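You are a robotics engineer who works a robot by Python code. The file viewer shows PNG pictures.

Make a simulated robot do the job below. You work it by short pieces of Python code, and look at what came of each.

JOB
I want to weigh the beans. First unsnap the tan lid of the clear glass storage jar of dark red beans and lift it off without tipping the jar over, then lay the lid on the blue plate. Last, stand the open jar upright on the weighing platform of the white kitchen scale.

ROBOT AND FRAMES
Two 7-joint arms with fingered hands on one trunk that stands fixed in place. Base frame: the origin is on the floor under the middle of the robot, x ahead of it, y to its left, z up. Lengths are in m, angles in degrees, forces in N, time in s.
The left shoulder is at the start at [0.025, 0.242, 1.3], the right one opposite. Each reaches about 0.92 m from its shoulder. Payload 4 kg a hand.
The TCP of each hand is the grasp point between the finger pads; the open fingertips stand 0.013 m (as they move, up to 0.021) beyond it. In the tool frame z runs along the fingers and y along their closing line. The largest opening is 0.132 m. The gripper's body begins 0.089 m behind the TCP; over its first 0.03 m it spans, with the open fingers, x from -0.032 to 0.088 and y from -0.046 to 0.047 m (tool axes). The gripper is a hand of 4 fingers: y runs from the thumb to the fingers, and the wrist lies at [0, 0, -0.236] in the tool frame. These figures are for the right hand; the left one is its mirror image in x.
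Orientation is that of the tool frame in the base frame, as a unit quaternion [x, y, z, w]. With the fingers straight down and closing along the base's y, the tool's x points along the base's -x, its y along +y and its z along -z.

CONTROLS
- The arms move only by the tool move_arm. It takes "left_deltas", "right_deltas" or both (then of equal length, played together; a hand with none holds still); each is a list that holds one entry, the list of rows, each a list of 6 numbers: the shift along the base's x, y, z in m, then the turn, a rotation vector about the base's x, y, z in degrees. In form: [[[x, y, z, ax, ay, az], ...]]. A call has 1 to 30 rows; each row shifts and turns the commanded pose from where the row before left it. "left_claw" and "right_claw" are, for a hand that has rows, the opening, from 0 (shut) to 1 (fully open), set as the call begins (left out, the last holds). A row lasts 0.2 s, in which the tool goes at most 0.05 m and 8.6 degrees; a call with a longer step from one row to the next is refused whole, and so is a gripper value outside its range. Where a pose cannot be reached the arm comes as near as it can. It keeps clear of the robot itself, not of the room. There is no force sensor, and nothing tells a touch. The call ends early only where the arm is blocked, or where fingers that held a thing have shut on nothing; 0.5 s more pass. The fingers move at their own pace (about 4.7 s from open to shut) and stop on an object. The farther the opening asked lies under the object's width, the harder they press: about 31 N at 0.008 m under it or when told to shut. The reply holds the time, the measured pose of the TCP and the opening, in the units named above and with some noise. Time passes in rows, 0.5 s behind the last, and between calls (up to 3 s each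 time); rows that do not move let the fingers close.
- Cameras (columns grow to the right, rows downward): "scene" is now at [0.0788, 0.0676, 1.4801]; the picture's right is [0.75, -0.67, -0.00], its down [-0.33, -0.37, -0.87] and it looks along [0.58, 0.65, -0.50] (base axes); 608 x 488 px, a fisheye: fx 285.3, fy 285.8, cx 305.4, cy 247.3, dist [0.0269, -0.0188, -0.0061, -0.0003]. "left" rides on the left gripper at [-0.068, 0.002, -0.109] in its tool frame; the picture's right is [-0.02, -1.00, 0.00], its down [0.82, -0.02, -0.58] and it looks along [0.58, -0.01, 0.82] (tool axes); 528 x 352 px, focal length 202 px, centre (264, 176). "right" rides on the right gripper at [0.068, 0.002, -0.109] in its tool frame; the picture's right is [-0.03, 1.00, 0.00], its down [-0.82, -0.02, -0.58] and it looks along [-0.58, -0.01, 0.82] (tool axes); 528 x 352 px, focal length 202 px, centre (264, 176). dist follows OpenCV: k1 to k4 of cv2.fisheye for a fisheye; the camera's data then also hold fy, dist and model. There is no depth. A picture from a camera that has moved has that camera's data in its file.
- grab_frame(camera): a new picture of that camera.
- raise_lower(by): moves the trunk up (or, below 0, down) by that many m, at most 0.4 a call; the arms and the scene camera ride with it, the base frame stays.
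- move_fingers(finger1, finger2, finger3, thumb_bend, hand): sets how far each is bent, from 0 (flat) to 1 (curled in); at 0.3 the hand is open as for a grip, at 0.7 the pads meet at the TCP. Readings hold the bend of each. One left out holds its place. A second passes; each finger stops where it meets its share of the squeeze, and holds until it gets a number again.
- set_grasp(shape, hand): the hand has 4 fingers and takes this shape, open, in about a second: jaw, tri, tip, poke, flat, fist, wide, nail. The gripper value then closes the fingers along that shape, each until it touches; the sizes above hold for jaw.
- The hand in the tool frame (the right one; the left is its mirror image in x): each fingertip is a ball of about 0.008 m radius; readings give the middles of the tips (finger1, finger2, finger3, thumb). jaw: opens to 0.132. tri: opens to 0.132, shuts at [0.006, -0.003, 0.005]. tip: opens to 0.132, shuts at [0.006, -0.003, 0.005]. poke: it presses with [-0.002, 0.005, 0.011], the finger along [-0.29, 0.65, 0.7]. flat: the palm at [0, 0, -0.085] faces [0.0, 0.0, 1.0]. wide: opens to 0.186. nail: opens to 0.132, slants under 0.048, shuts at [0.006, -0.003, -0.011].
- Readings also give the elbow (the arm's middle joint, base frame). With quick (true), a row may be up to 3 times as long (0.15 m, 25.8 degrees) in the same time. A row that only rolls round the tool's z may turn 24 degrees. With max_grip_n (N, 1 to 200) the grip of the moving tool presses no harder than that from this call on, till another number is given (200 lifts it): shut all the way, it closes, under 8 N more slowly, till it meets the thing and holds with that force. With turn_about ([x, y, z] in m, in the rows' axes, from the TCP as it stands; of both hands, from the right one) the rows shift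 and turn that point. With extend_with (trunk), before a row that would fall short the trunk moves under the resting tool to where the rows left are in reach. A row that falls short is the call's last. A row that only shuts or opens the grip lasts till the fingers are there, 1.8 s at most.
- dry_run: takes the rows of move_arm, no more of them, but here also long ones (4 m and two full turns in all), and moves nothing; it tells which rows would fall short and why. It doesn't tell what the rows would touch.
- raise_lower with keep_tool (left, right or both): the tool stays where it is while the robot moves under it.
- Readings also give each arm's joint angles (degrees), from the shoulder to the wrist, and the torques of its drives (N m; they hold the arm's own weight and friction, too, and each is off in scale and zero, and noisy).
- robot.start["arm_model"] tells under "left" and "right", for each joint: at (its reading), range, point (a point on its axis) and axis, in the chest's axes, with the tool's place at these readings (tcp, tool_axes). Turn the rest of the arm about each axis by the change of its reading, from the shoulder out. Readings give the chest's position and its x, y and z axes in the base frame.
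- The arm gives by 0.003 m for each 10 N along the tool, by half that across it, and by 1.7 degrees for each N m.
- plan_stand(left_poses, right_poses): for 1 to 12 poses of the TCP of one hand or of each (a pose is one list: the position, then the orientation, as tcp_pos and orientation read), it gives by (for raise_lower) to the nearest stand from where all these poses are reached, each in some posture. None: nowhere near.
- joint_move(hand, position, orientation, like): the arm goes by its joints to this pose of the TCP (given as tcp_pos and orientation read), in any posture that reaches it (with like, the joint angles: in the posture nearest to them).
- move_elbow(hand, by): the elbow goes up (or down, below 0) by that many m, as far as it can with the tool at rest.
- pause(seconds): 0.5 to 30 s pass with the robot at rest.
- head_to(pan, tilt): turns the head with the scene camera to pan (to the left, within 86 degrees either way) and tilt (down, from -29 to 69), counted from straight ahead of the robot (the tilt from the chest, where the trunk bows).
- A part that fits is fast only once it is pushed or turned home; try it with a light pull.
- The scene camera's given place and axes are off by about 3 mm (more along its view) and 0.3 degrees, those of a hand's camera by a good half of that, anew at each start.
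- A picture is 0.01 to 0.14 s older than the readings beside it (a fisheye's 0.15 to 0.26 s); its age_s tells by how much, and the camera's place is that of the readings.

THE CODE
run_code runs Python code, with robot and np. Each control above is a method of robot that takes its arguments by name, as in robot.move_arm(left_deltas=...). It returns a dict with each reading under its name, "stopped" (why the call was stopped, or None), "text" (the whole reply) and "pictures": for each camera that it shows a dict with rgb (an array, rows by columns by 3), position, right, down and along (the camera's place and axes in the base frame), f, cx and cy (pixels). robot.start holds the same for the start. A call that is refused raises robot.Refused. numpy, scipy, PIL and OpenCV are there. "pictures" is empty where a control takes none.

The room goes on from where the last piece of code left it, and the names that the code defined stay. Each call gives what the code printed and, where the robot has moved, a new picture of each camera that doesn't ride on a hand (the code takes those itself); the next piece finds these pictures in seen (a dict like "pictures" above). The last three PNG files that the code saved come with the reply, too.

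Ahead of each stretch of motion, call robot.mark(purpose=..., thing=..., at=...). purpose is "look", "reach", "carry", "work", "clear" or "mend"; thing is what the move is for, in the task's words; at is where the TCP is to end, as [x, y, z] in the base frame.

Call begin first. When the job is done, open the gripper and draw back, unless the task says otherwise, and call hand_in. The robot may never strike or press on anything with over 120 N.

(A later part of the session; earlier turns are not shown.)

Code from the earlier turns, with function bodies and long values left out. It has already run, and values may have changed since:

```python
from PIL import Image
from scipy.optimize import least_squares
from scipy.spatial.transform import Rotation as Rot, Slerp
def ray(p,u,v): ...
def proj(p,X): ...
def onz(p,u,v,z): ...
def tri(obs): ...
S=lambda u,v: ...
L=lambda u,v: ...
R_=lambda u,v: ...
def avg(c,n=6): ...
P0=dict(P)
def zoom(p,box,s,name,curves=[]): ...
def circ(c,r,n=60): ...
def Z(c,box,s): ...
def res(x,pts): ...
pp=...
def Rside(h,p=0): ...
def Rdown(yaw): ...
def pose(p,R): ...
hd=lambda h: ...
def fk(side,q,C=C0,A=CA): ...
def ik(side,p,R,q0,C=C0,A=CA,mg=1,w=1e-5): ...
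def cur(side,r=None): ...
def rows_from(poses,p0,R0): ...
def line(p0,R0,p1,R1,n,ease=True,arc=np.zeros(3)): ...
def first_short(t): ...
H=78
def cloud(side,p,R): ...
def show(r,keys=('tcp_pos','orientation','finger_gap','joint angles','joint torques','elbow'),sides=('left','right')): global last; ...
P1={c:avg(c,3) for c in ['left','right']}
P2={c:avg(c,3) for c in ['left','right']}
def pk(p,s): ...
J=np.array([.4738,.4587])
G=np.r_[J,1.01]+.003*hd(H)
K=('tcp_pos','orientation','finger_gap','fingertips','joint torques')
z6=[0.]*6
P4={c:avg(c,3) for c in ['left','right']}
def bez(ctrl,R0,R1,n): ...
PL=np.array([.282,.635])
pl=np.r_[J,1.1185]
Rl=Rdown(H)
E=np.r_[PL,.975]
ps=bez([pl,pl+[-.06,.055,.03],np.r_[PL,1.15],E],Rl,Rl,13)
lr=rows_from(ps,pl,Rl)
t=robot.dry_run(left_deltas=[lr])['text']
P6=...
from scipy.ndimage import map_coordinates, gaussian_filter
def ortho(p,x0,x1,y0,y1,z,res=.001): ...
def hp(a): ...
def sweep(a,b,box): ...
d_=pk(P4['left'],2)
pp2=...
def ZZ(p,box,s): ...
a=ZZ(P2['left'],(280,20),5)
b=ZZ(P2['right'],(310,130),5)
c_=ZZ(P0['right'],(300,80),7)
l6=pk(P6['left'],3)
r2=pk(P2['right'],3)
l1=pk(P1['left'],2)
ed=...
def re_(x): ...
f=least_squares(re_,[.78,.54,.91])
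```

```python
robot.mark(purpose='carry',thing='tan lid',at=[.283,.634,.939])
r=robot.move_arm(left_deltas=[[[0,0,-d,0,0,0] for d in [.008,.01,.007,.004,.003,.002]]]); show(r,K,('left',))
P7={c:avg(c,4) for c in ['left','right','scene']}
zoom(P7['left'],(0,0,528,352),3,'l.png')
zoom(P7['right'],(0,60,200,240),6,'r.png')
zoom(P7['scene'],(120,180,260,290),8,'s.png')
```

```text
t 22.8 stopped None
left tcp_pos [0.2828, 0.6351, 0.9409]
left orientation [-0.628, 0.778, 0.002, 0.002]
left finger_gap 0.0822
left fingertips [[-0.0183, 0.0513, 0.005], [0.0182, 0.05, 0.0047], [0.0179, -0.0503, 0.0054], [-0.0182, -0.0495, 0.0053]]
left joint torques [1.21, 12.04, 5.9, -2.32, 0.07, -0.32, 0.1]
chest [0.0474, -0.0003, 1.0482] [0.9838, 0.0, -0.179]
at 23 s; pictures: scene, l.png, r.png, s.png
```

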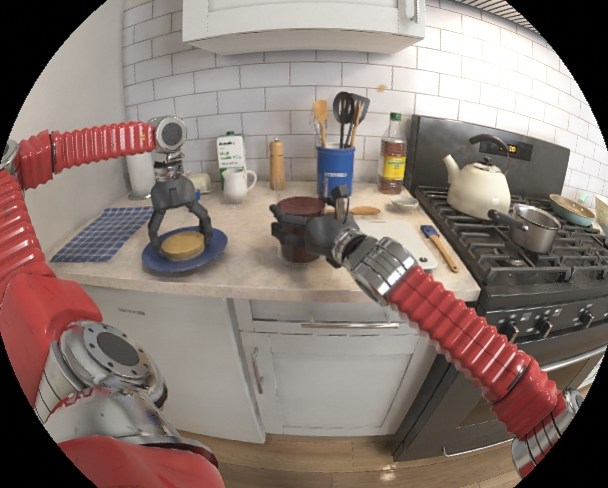

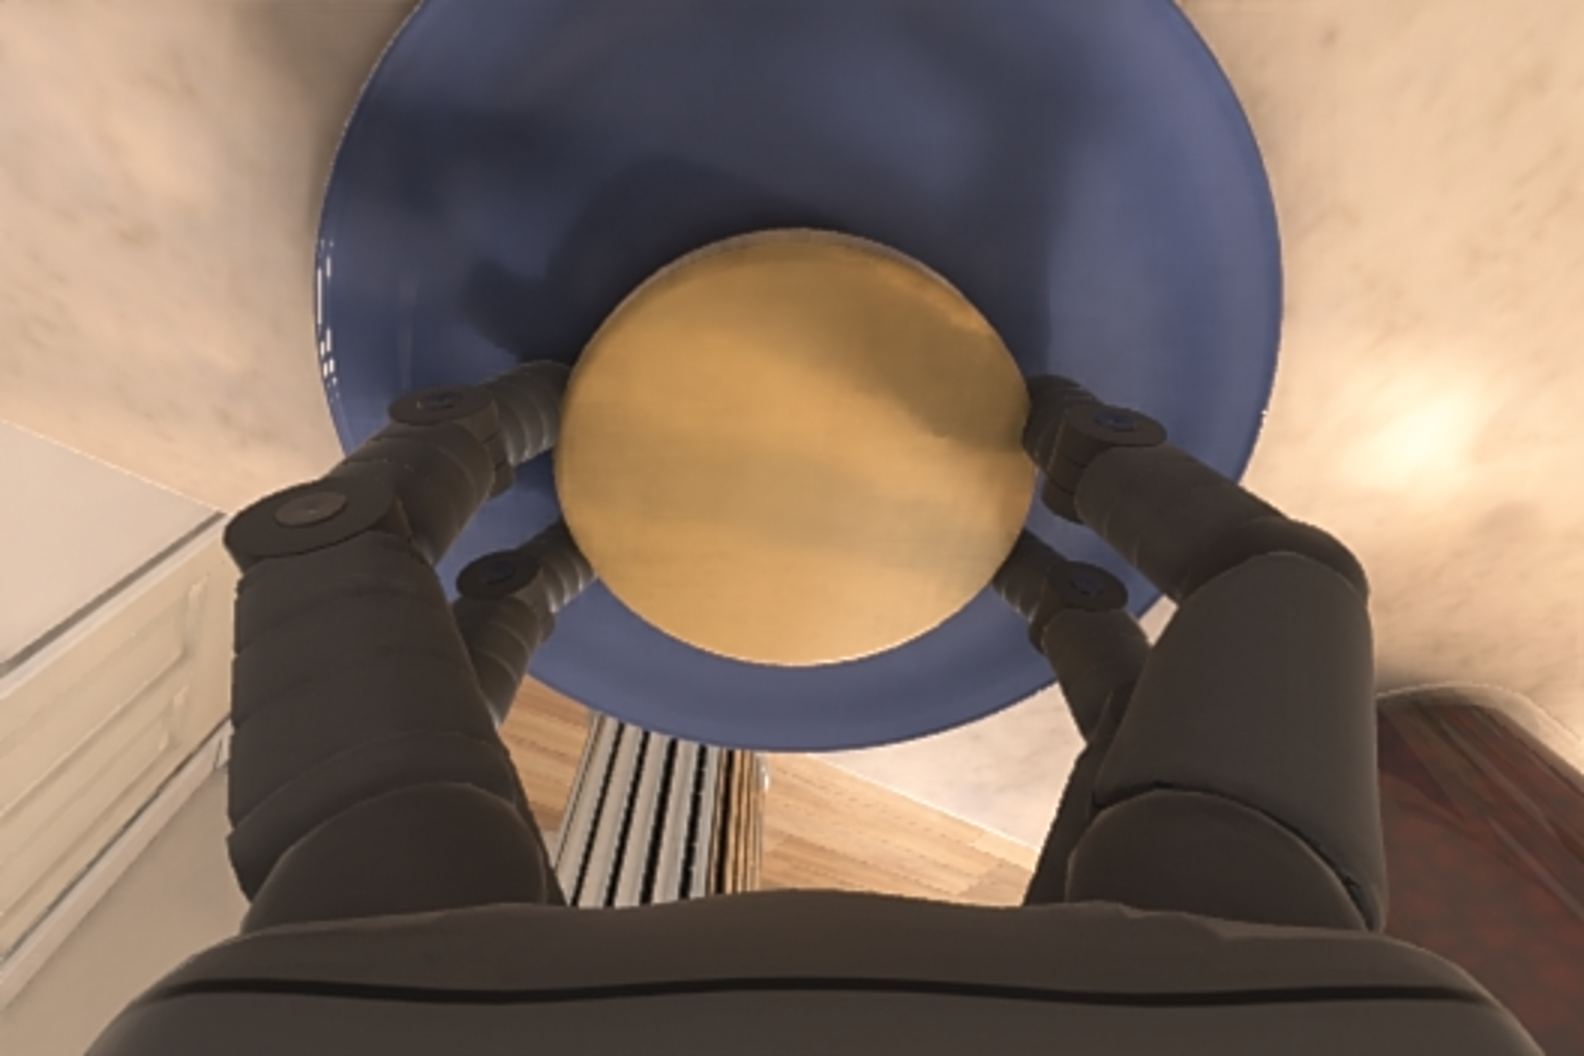

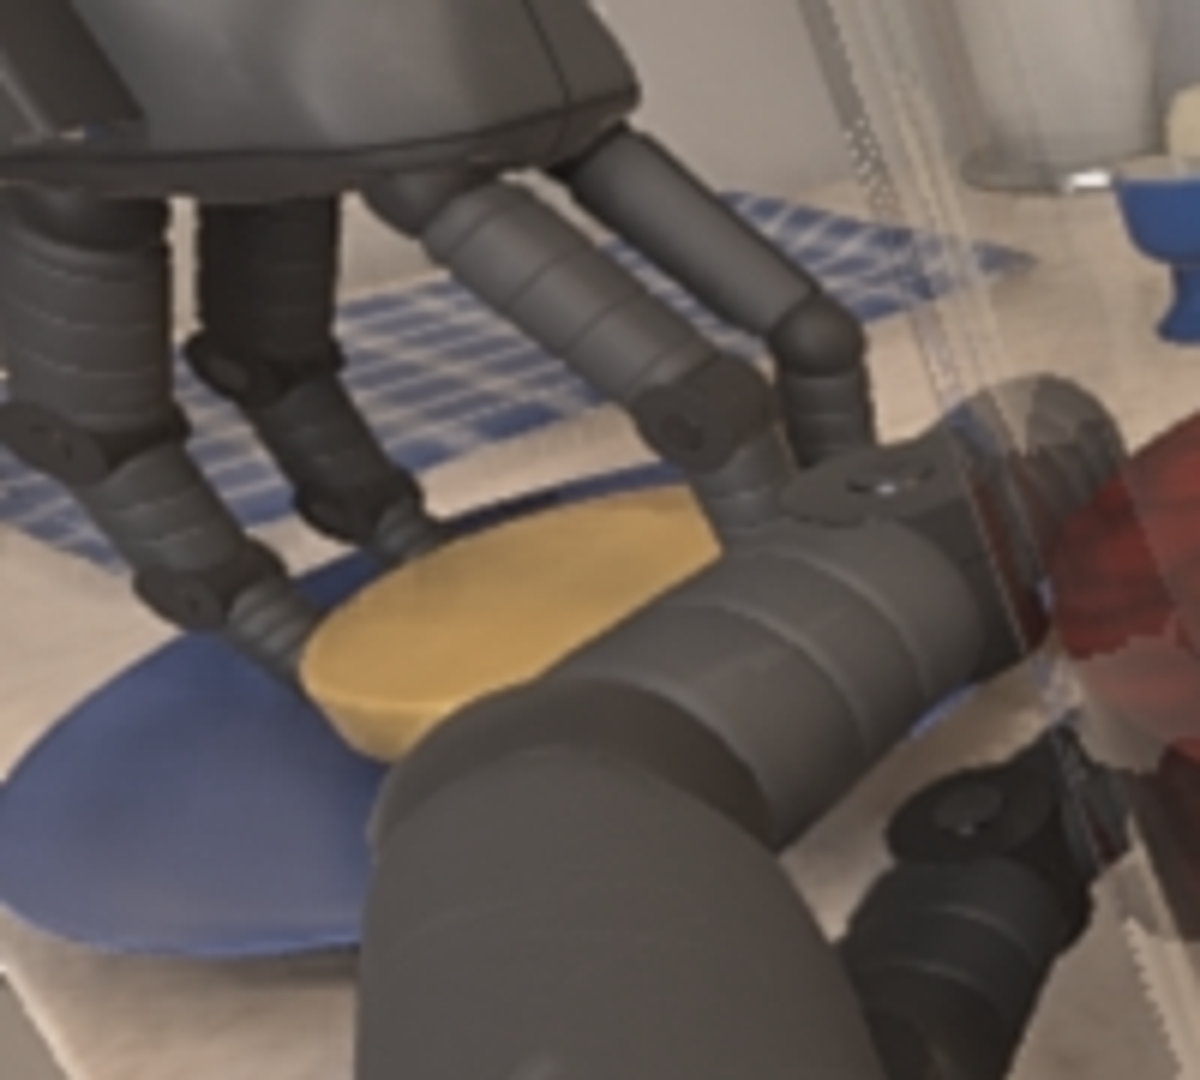

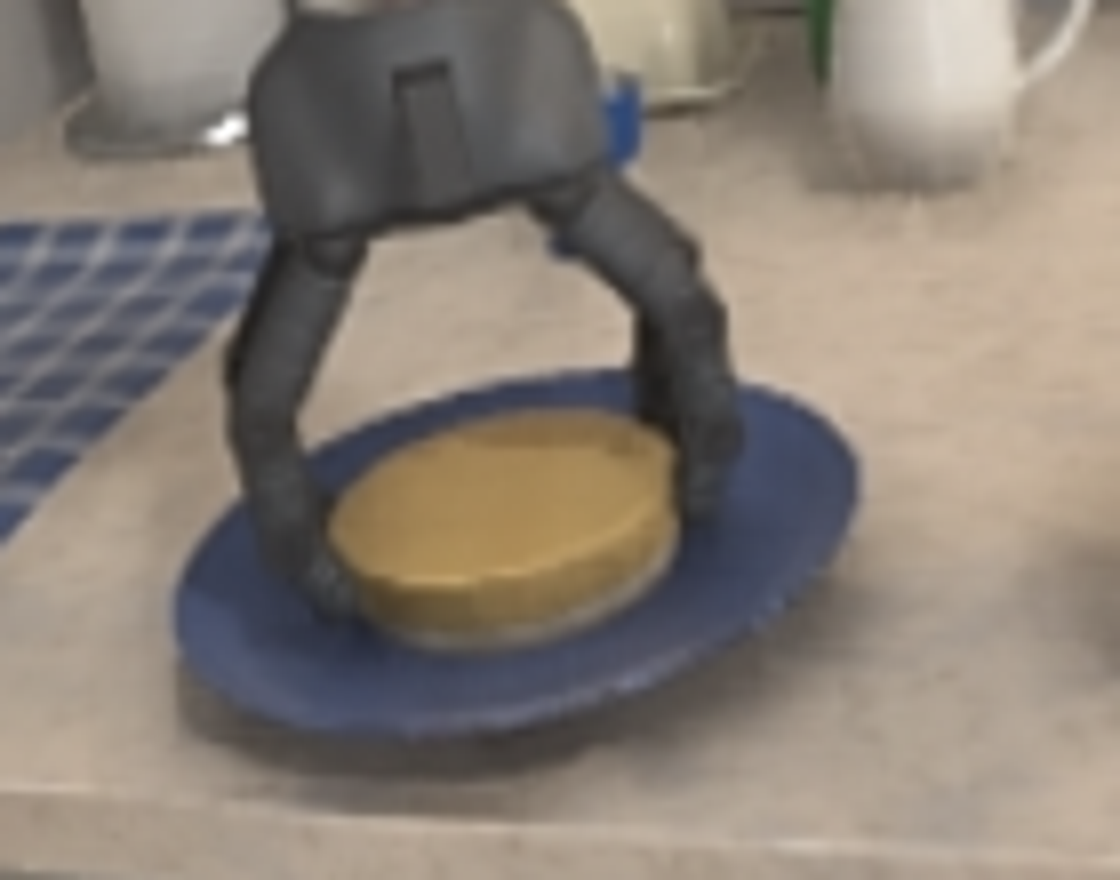

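```python
SC=np.array([.645,.368]); H2=58
E=np.r_[SC,1.01+.021+.015]+.005*hd(H2)
ps=bez([G,G+[0,0,.075],E+[-.02,.01,.045],E],Rside(H),Rside(H2),14)
print([(round(float(np.linalg.norm(p[:2]-G[:2])),3),round(float(p[2]-1.01),3)) for p,_ in ps])
rr=rows_from(ps,G,Rside(H))
t=robot.dry_run(right_deltas=[rr+[[0,0,-.02,0,0,0],list(map(float,np.r_[-.13*hd(H2)+[0,0,.03],0,0,0]))]])['text']; print(t)
robot.mark(purpose='clear',thing='tan lid',at=[.283,.635,1.08])
r=robot.move_arm(left_deltas=[[z6]*4+[[0,0,d,0,0,0] for d in [.008,.02,.032,.035,.03,.015]]],left_claw=.82); show(r,K)
if t.startswith('every row') and r['stopped'] is None:
    robot.mark(purpose='carry',thing='open jar of beans',at=[float(v) for v in E-[0,0,.015]])
    r=robot.move_arm(right_deltas=[rr]); show(r,K+('elbow','joint angles'),('right',))
P8={c:avg(c,4) for c in ['left','right','scene']}
zoom(P8['left'],(0,0,528,352),2,'l.png')
zoom(P8['right'],(0,0,528,352),2,'r.png')
zoom(P8['scene'],(310,140,470,290),7,'s.png')
```

```text
[(0.0, 0.007), (0.004, 0.018), (0.012, 0.03), (0.025, 0.042), (0.043, 0.052), (0.064, 0.059), (0.087, 0.063), (0.109, 0.064), (0.131, 0.064), (0.152, 0.061), (0.169, 0.056), (0.183, 0.049), (0.191, 0.042), (0.195, 0.036)]
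every row is in reach
right fingertips at the last pose, as now bent (base frame): [[0.626, 0.238, 1.073], [0.626, 0.238, 1.037], [0.537, 0.294, 1.037], [0.536, 0.294, 1.073]]
t 26.5 stopped None
left tcp_pos [0.2836, 0.6355, 1.0794]
left orientation [-0.627, 0.779, 0.001, 0.003]
left finger_gap 0.1087
left fingertips [[-0.0173, 0.0614, 0.005], [0.0185, 0.0617, 0.0055], [0.018, -0.0613, 0.0053], [-0.0185, -0.062, 0.0045]]
left joint torques [2.66, 13.9, 5.7, -2.95, 0.01, -0.11, 0.14]
right tcp_pos [0.4743, 0.4609, 1.0085]
right orientation [0.552, 0.443, 0.55, -0.444]
right finger_gap 0.0879
right fingertips [[0.0181, 0.0529, 0.0051], [-0.018, 0.0528, 0.0054], [-0.017, -0.0525, 0.0053], [0.0175, -0.0523, 0.0053]]
right joint torques [19.63, -5.67, 10.32, 4.12, 0.06, 0.98, -0.33]
chest [0.0475, -0.0001, 1.0482] [0.9838, -0.0001, -0.1792]
t 30.4 stopped None
right tcp_pos [0.6477, 0.3729, 1.045]
right orientation [0.62, 0.344, 0.616, -0.344]
right finger_gap 0.0874
right fingertips [[0.0181, 0.0529, 0.0051], [-0.018, 0.0528, 0.0054], [-0.0175, -0.0508, 0.0049], [0.0177, -0.0521, 0.0049]]
right joint torques [27.51, -6.39, 12.7, 6.11, -0.5, 2.31, -0.39]
right elbow [0.3913, -0.1197, 0.9761]
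right joint angles [86.1, -15.3, -68.0, 62.0, 24.0, -20.2, 129.4]
chest [0.0485, 0.0001, 1.0475] [0.9836, -0.0001, -0.1805]
at 30 s; pictures: scene, l.png, r.png, s.png
```

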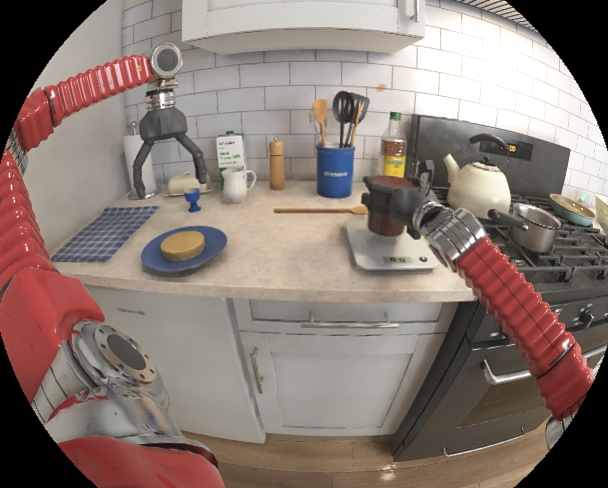

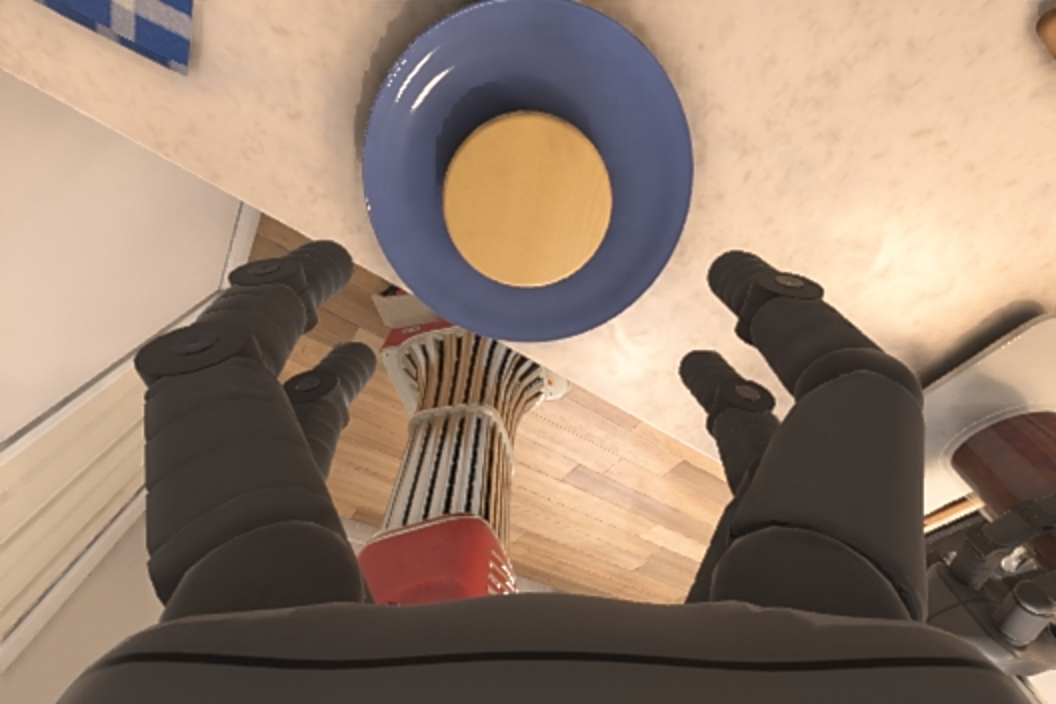

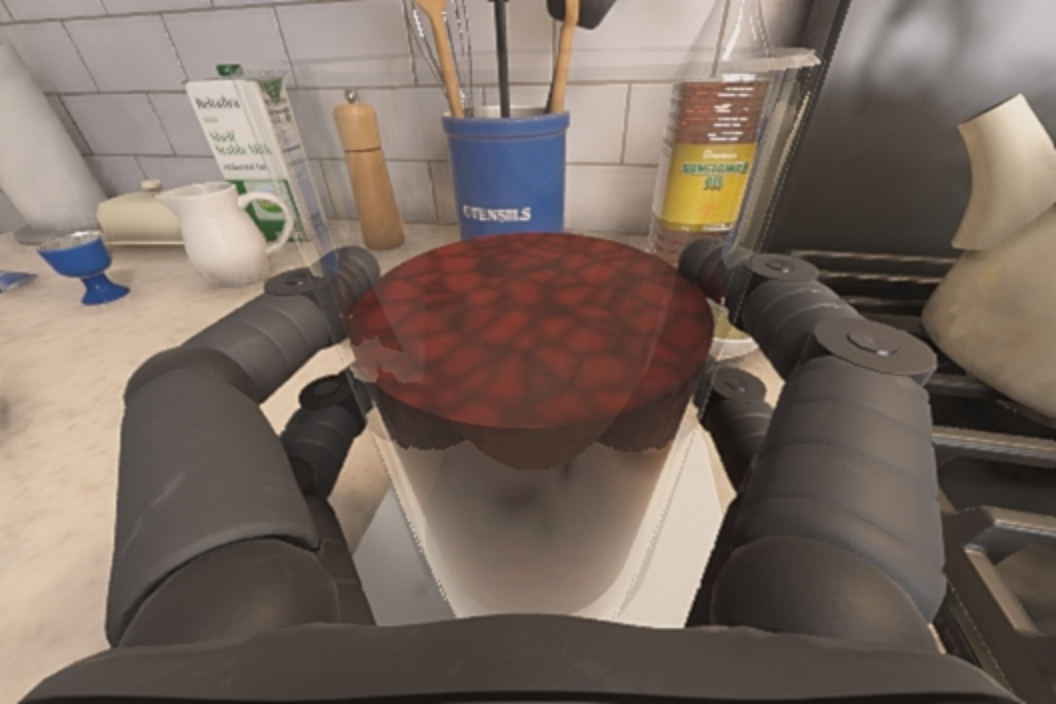

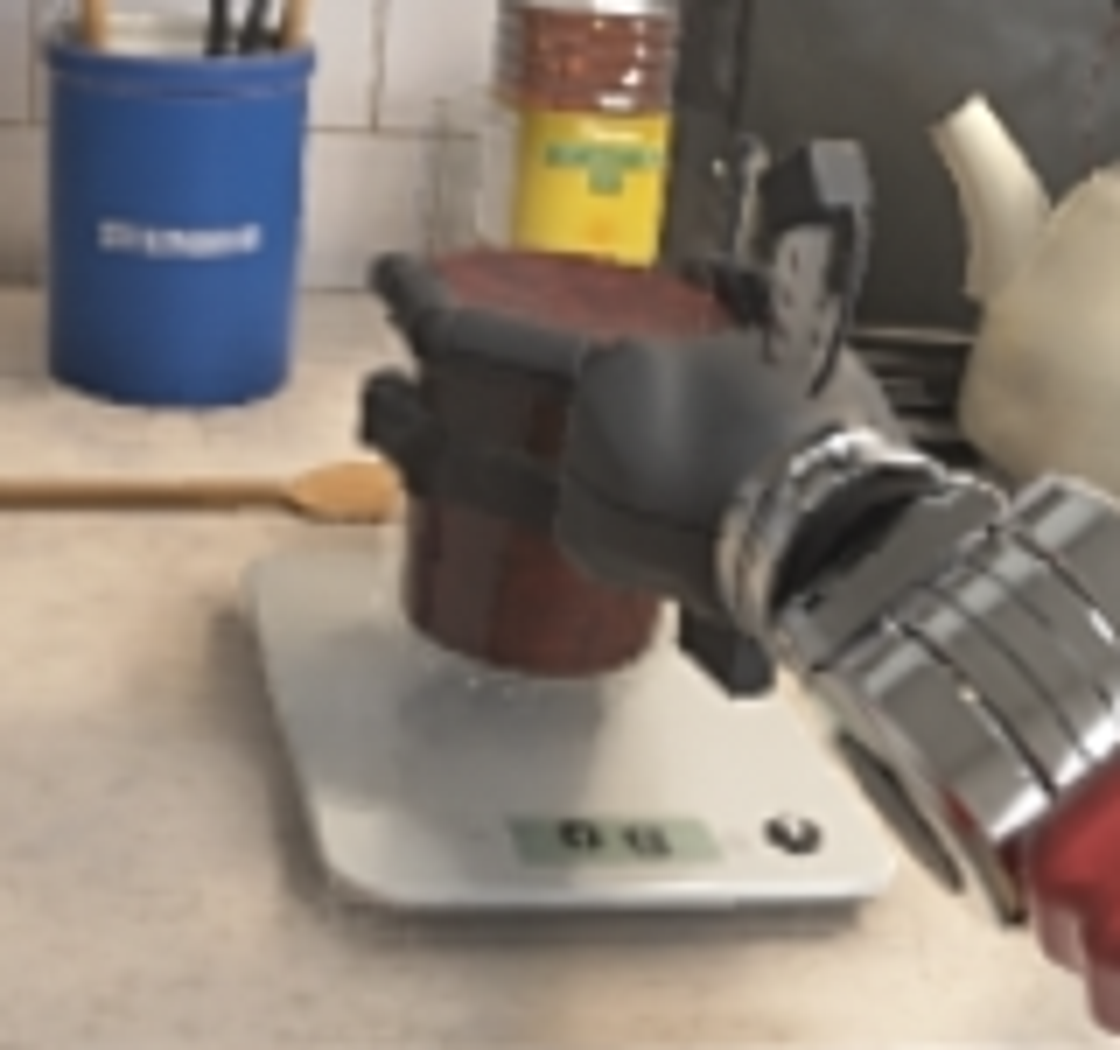

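```python
def enh(p,name):
    im=p['rgb'][0:240,100:430].astype(float); g=im+2.5*(im-gaussian_filter(im,(4,4,0)))
    Image.fromarray(np.clip(g,0,255).astype(np.uint8)).resize((1320,960),Image.BICUBIC).save(name)
enh(P7['right'],'a.png');enh(P8['right'],'b.png')
```

```text
at 30 s; pictures: a.png, b.png
```

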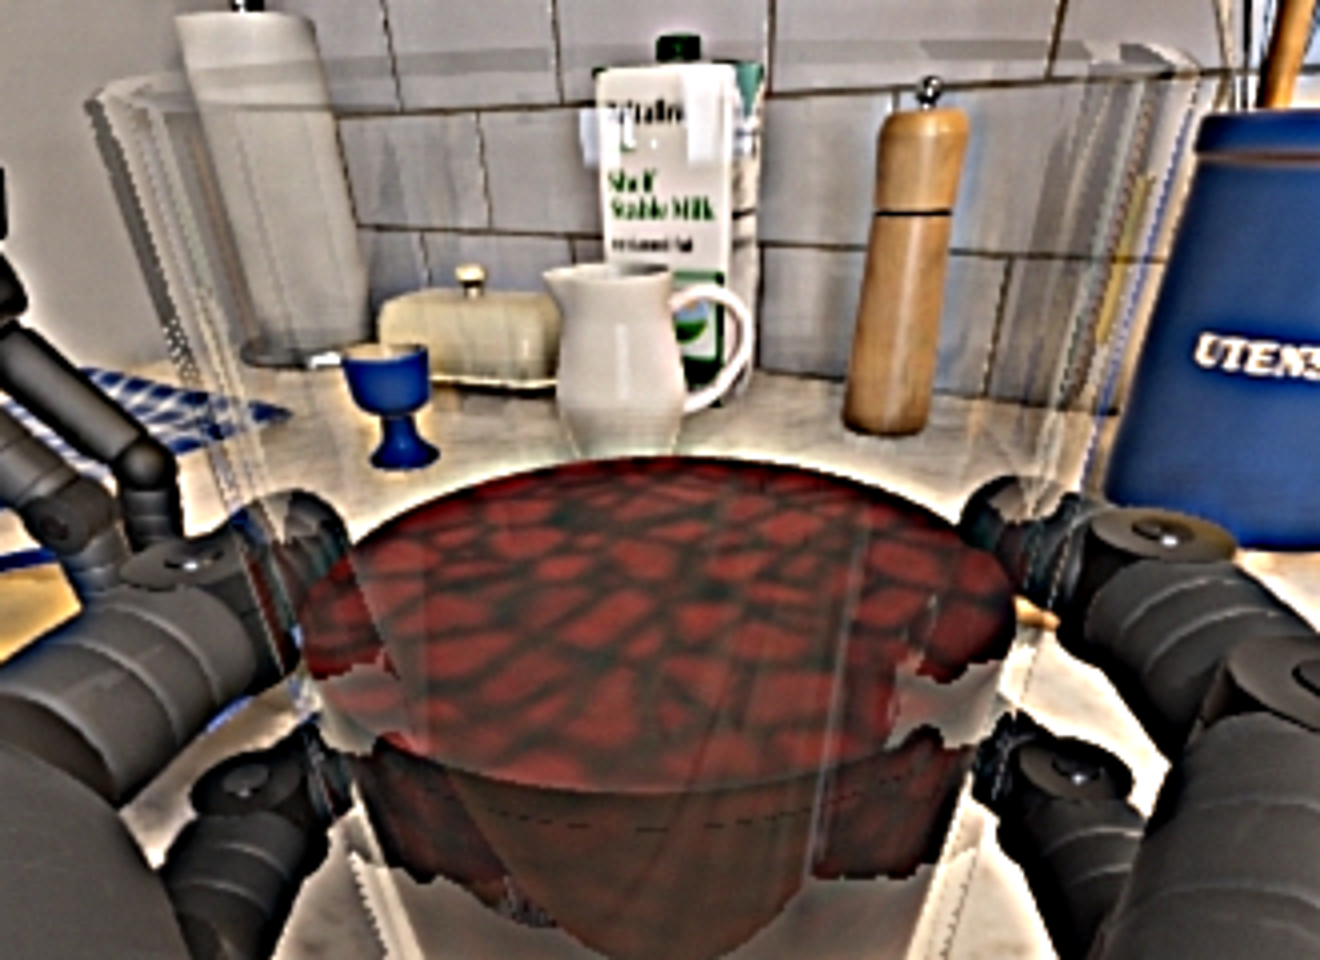

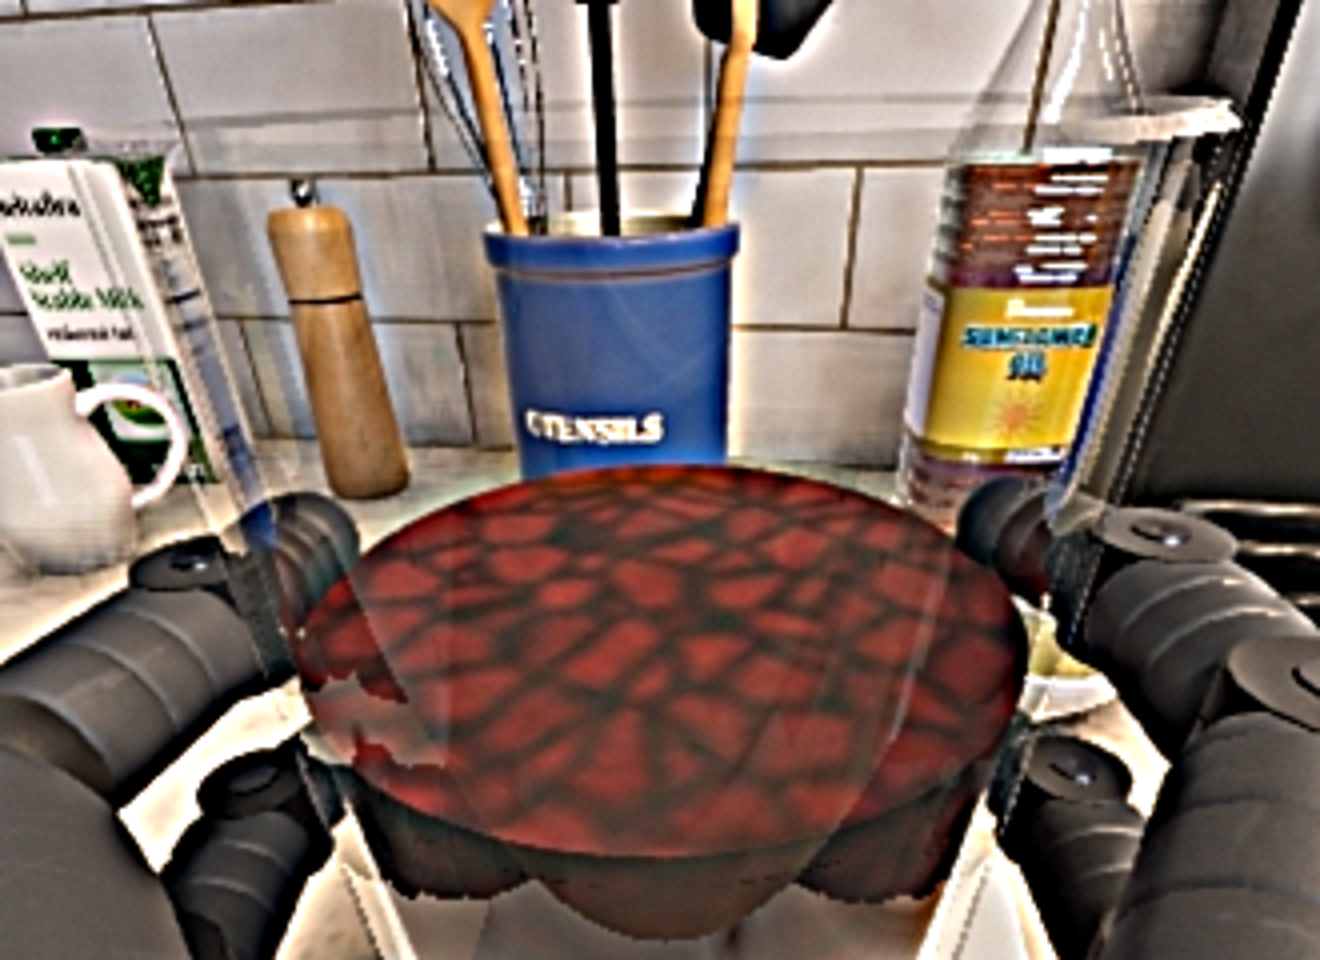

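```python
a=ZZ(P7['right'],(100,0),4); b=ZZ(P8['right'],(100,0),4)
pa=[a(*q) for q in [(660,456),(1018,615),(660,794),(298,635),(450,490),(880,490),(450,767),(860,760)]]
pb=[b(*q) for q in [(670,464),(1029,650),(670,858),(298,670),(450,510),(880,497),(450,822),(880,815)]]
def fitdisc(pts,r,x0):
    def f(x):
        n=np.array([x[3],x[4],1.]);n/=np.linalg.norm(n);o=[]
        for p,u,v in pts:
            d=ray(p,u,v);X=p['position']+d*((x[:3]-p['position'])@n)/(d@n);o.append(np.linalg.norm(X-x[:3])-r)
        return o
    s=least_squares(f,x0);return s.x,s.fun
xa,fa=fitdisc(pa,.043,[*J,1.028,0,0]);xb,fb=fitdisc(pb,.043,[*SC,1.06,0,0])
for x,h in[(xa,H),(xb,H2)]: print(x[:3],'lean fwd',np.degrees(x[3:]@hd(h)[:2]),'left',np.degrees(x[3:]@hd(h+90)[:2]))
# point matches
m=[((640,560),(645,583)),((558,568),(560,594)),((600,615),(608,650)),((745,570),(752,592)),((705,623),(715,657)),((770,523),(790,545)),((510,514),(515,528)),((900,560),(912,588)),((640,648),(648,684))]
X=np.array([onz(*a(*q[0]),xa[2]) for q in m]); U=np.array([b(*q[1])[1:] for q in m])
cc=np.r_[xa[:2],xa[2]]
rimA=[a(85,103),a(1215,70)]; rimB=[b(1240,117)]
d=ray(*rimA[1]); o=P7['right']['position']; s=((cc-o)[:2]@d[:2])/(d[:2]@d[:2]); X=np.vstack([X,o+s*d]); U=np.vstack([U,rimB[0][1:]])
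def f(x): return (proj(P8['right'],(Rot.from_rotvec(x[3:])*Rot.from_euler('z',-20,degrees=True)).apply(X-cc)+x[:3])-U).ravel()
s=least_squares(f,[*SC,1.06,0,0,0]); ax=Rot.from_rotvec(s.x[3:]).apply([0,0,1]); print(s.x[:3],np.degrees(ax@hd(H2)),np.degrees(ax@hd(H2+90)),s.fun.round(1))
```

```text
[0.4698 0.4454 1.0316] lean fwd -0.1827839152757139 left -0.8162326138391219
[0.6367 0.3554 1.0655] lean fwd -2.3815988906985215 left 0.368597135522111
[0.6375 0.356  1.0653] -1.8127074465526047 0.5793330936429009 [ 0.7  0.4  1.4 -0.2 -0.3 -0.7  0.4  1.1 -0.8 -0.1 -2.4 -0.7  0.8  0.9
 -0.2 -0.7 -0.5  0.2  0.5 -0. ]
at 30 s; pictures: none, as the robot has not moved
```

```python
robot.mark(purpose='carry',thing='open jar of beans',at=[.650,.376,1.031])
w=[.45,.4,.15,0,0]; dzs=[.003,.004,.004,.002,.002]
rows=[[float(v) for v in np.r_[.004*a_*hd(H2)+[0,0,-d],2.2*a_*hd(H2+90)]] for a_,d in zip(w,dzs)]
r=robot.move_arm(right_deltas=[rows]); show(r,K,('right',))
P9={c:avg(c,4) for c in ['right','scene']}
zoom(P9['right'],(0,0,528,352),2,'r.png')
zoom(P9['scene'],(310,140,470,290),7,'s.png')
```

```text
t 31.7 stopped None
right tcp_pos [0.6493, 0.3768, 1.0294]
right orientation [0.629, 0.351, 0.606, -0.337]
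right finger_gap 0.0874
right fingertips [[0.0181, 0.0529, 0.0051], [-0.018, 0.0528, 0.0054], [-0.0175, -0.0508, 0.0049], [0.0177, -0.0521, 0.0049]]
right joint torques [27.17, -6.43, 12.71, 5.86, -0.57, 2.47, -0.35]
chest [0.048, 0.0001, 1.0485] [0.9837, -0.0001, -0.1797]
at 32 s; pictures: scene, r.png, s.png
```

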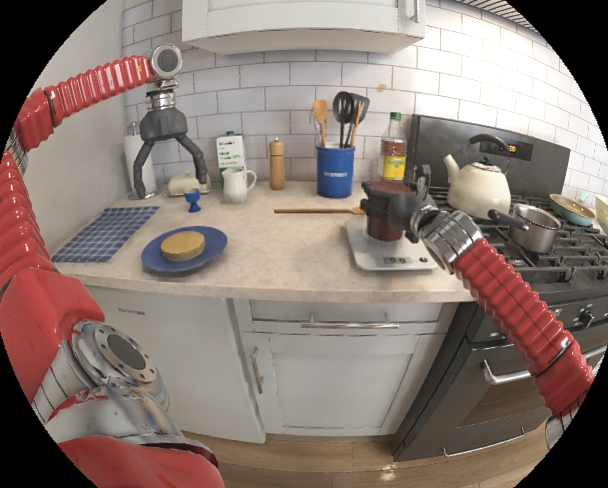

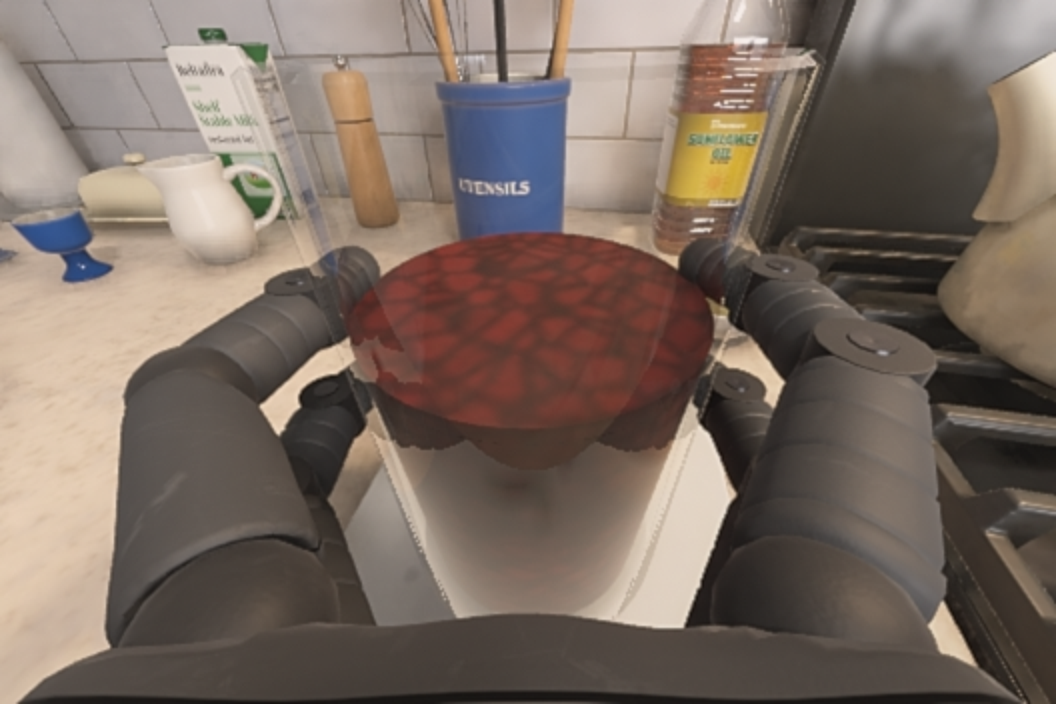

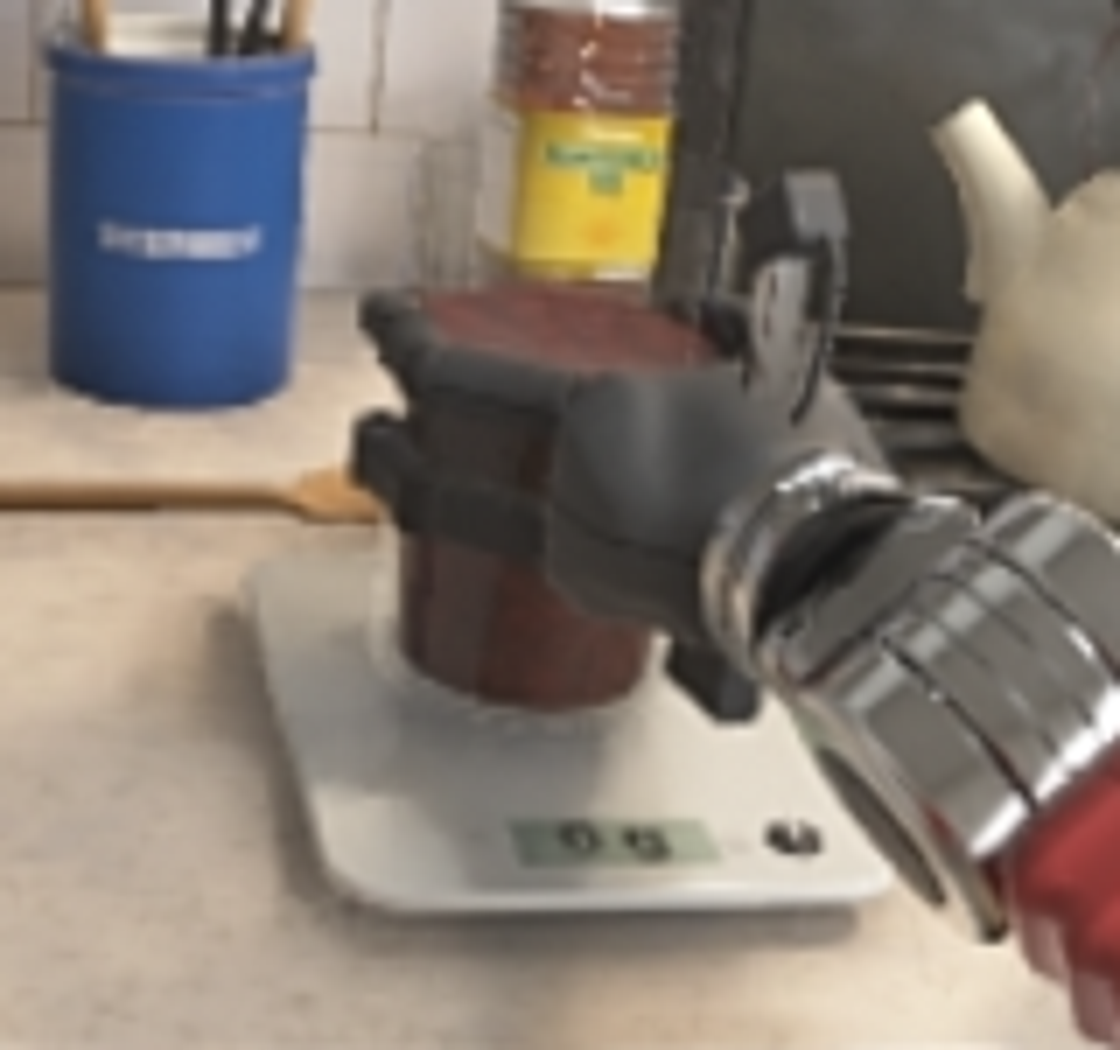

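```python
robot.mark(purpose='carry',thing='open jar of beans',at=[.650,.376,1.026])
r=robot.move_arm(right_deltas=[[[0,0,-d,0,0,0] for d in [.002,.002,.001]]]); show(r,K,('right',))
P9={c:avg(c,4) for c in ['scene']}
zoom(P9['scene'],(310,140,470,290),7,'s.png')
```

```text
t 32.4 stopped None
right tcp_pos [0.6494, 0.3763, 1.028]
right orientation [0.629, 0.351, 0.606, -0.337]
right finger_gap 0.0874
right fingertips [[0.0181, 0.0529, 0.0051], [-0.018, 0.0528, 0.0054], [-0.0175, -0.0508, 0.0049], [0.0177, -0.0521, 0.0049]]
right joint torques [24.92, -5.55, 10.61, 5.55, -0.19, 1.71, -0.42]
chest [0.0476, -0.0001, 1.0486] [0.9838, 0.0, -0.1793]
at 32 s; pictures: scene, s.png
```

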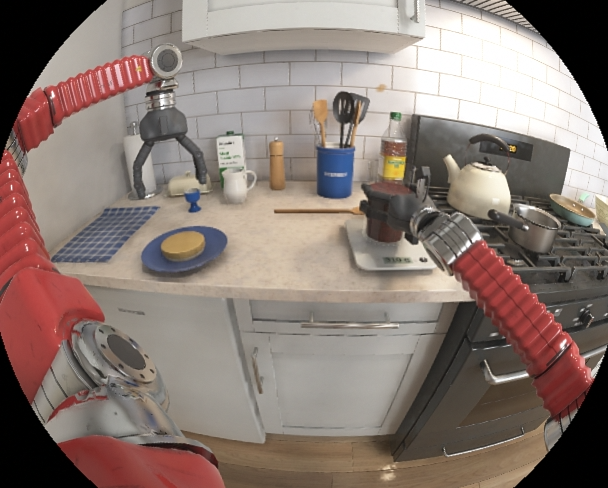

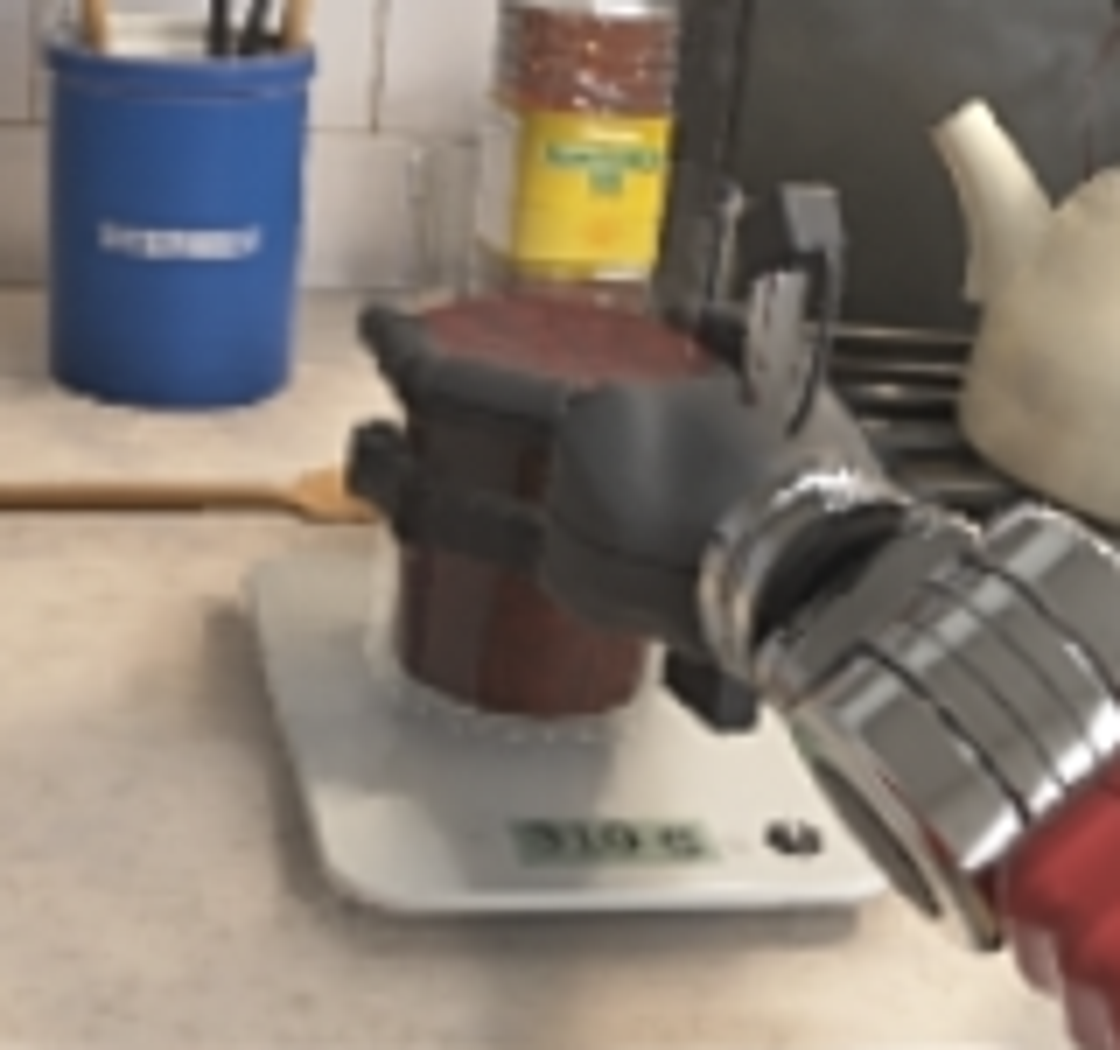

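```python
pr,Rr=cur('right'); E=pr-.16*hd(H2)+[0,0,.04]
rr=rows_from(line(pr,Rr,E,Rr,8),pr,Rr)
t=robot.dry_run(right_deltas=[rr])['text']; print(t)
robot.mark(purpose='clear',thing='open jar of beans',at=[float(v) for v in E])
r=robot.move_arm(right_deltas=[[z6]],right_claw=1.); show(r,K,('right',))
if t.startswith('every row') and r['right_finger_gap']>.12:
    r=robot.move_arm(right_deltas=[rr]); show(r,K,('right',))
PA={c:avg(c,4) for c in ['right','scene','left']}
zoom(PA['right'],(0,0,528,352),3,'r.png')
zoom(PA['scene'],(120,120,480,310),4,'s.png')
zoom(PA['left'],(0,0,528,352),2,'l.png')
```

```text
every row is in reach
right fingertips at the last pose, as now bent (base frame): [[0.613, 0.217, 1.083], [0.612, 0.216, 1.047], [0.524, 0.271, 1.047], [0.524, 0.273, 1.083]]
t 34.8 stopped None
right tcp_pos [0.6493, 0.375, 1.0262]
right orientation [0.63, 0.351, 0.606, -0.336]
right finger_gap 0.1317
right fingertips [[0.0186, 0.0738, 0.0053], [-0.0183, 0.074, 0.0044], [-0.0178, -0.0743, 0.0051], [0.0182, -0.0743, 0.0053]]
right joint torques [22.22, -4.95, 8.27, 3.72, 0.05, 0.65, -0.36]
chest [0.0467, -0.0004, 1.0489] [0.9839, 0.0, -0.1788]
t 36.9 stopped None
right tcp_pos [0.5649, 0.2401, 1.0643]
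right orientation [0.63, 0.351, 0.605, -0.337]
right finger_gap 0.1317
right fingertips [[0.0186, 0.0738, 0.0053], [-0.0183, 0.074, 0.0044], [-0.0178, -0.0743, 0.0051], [0.0182, -0.0743, 0.0053]]
right joint torques [19.77, -2.74, 9.59, 3.08, -0.18, 0.42, -0.39]
chest [0.0467, -0.0002, 1.0492] [0.9839, 0.0, -0.1786]
at 37 s; pictures: scene, r.png, s.png, l.png
```

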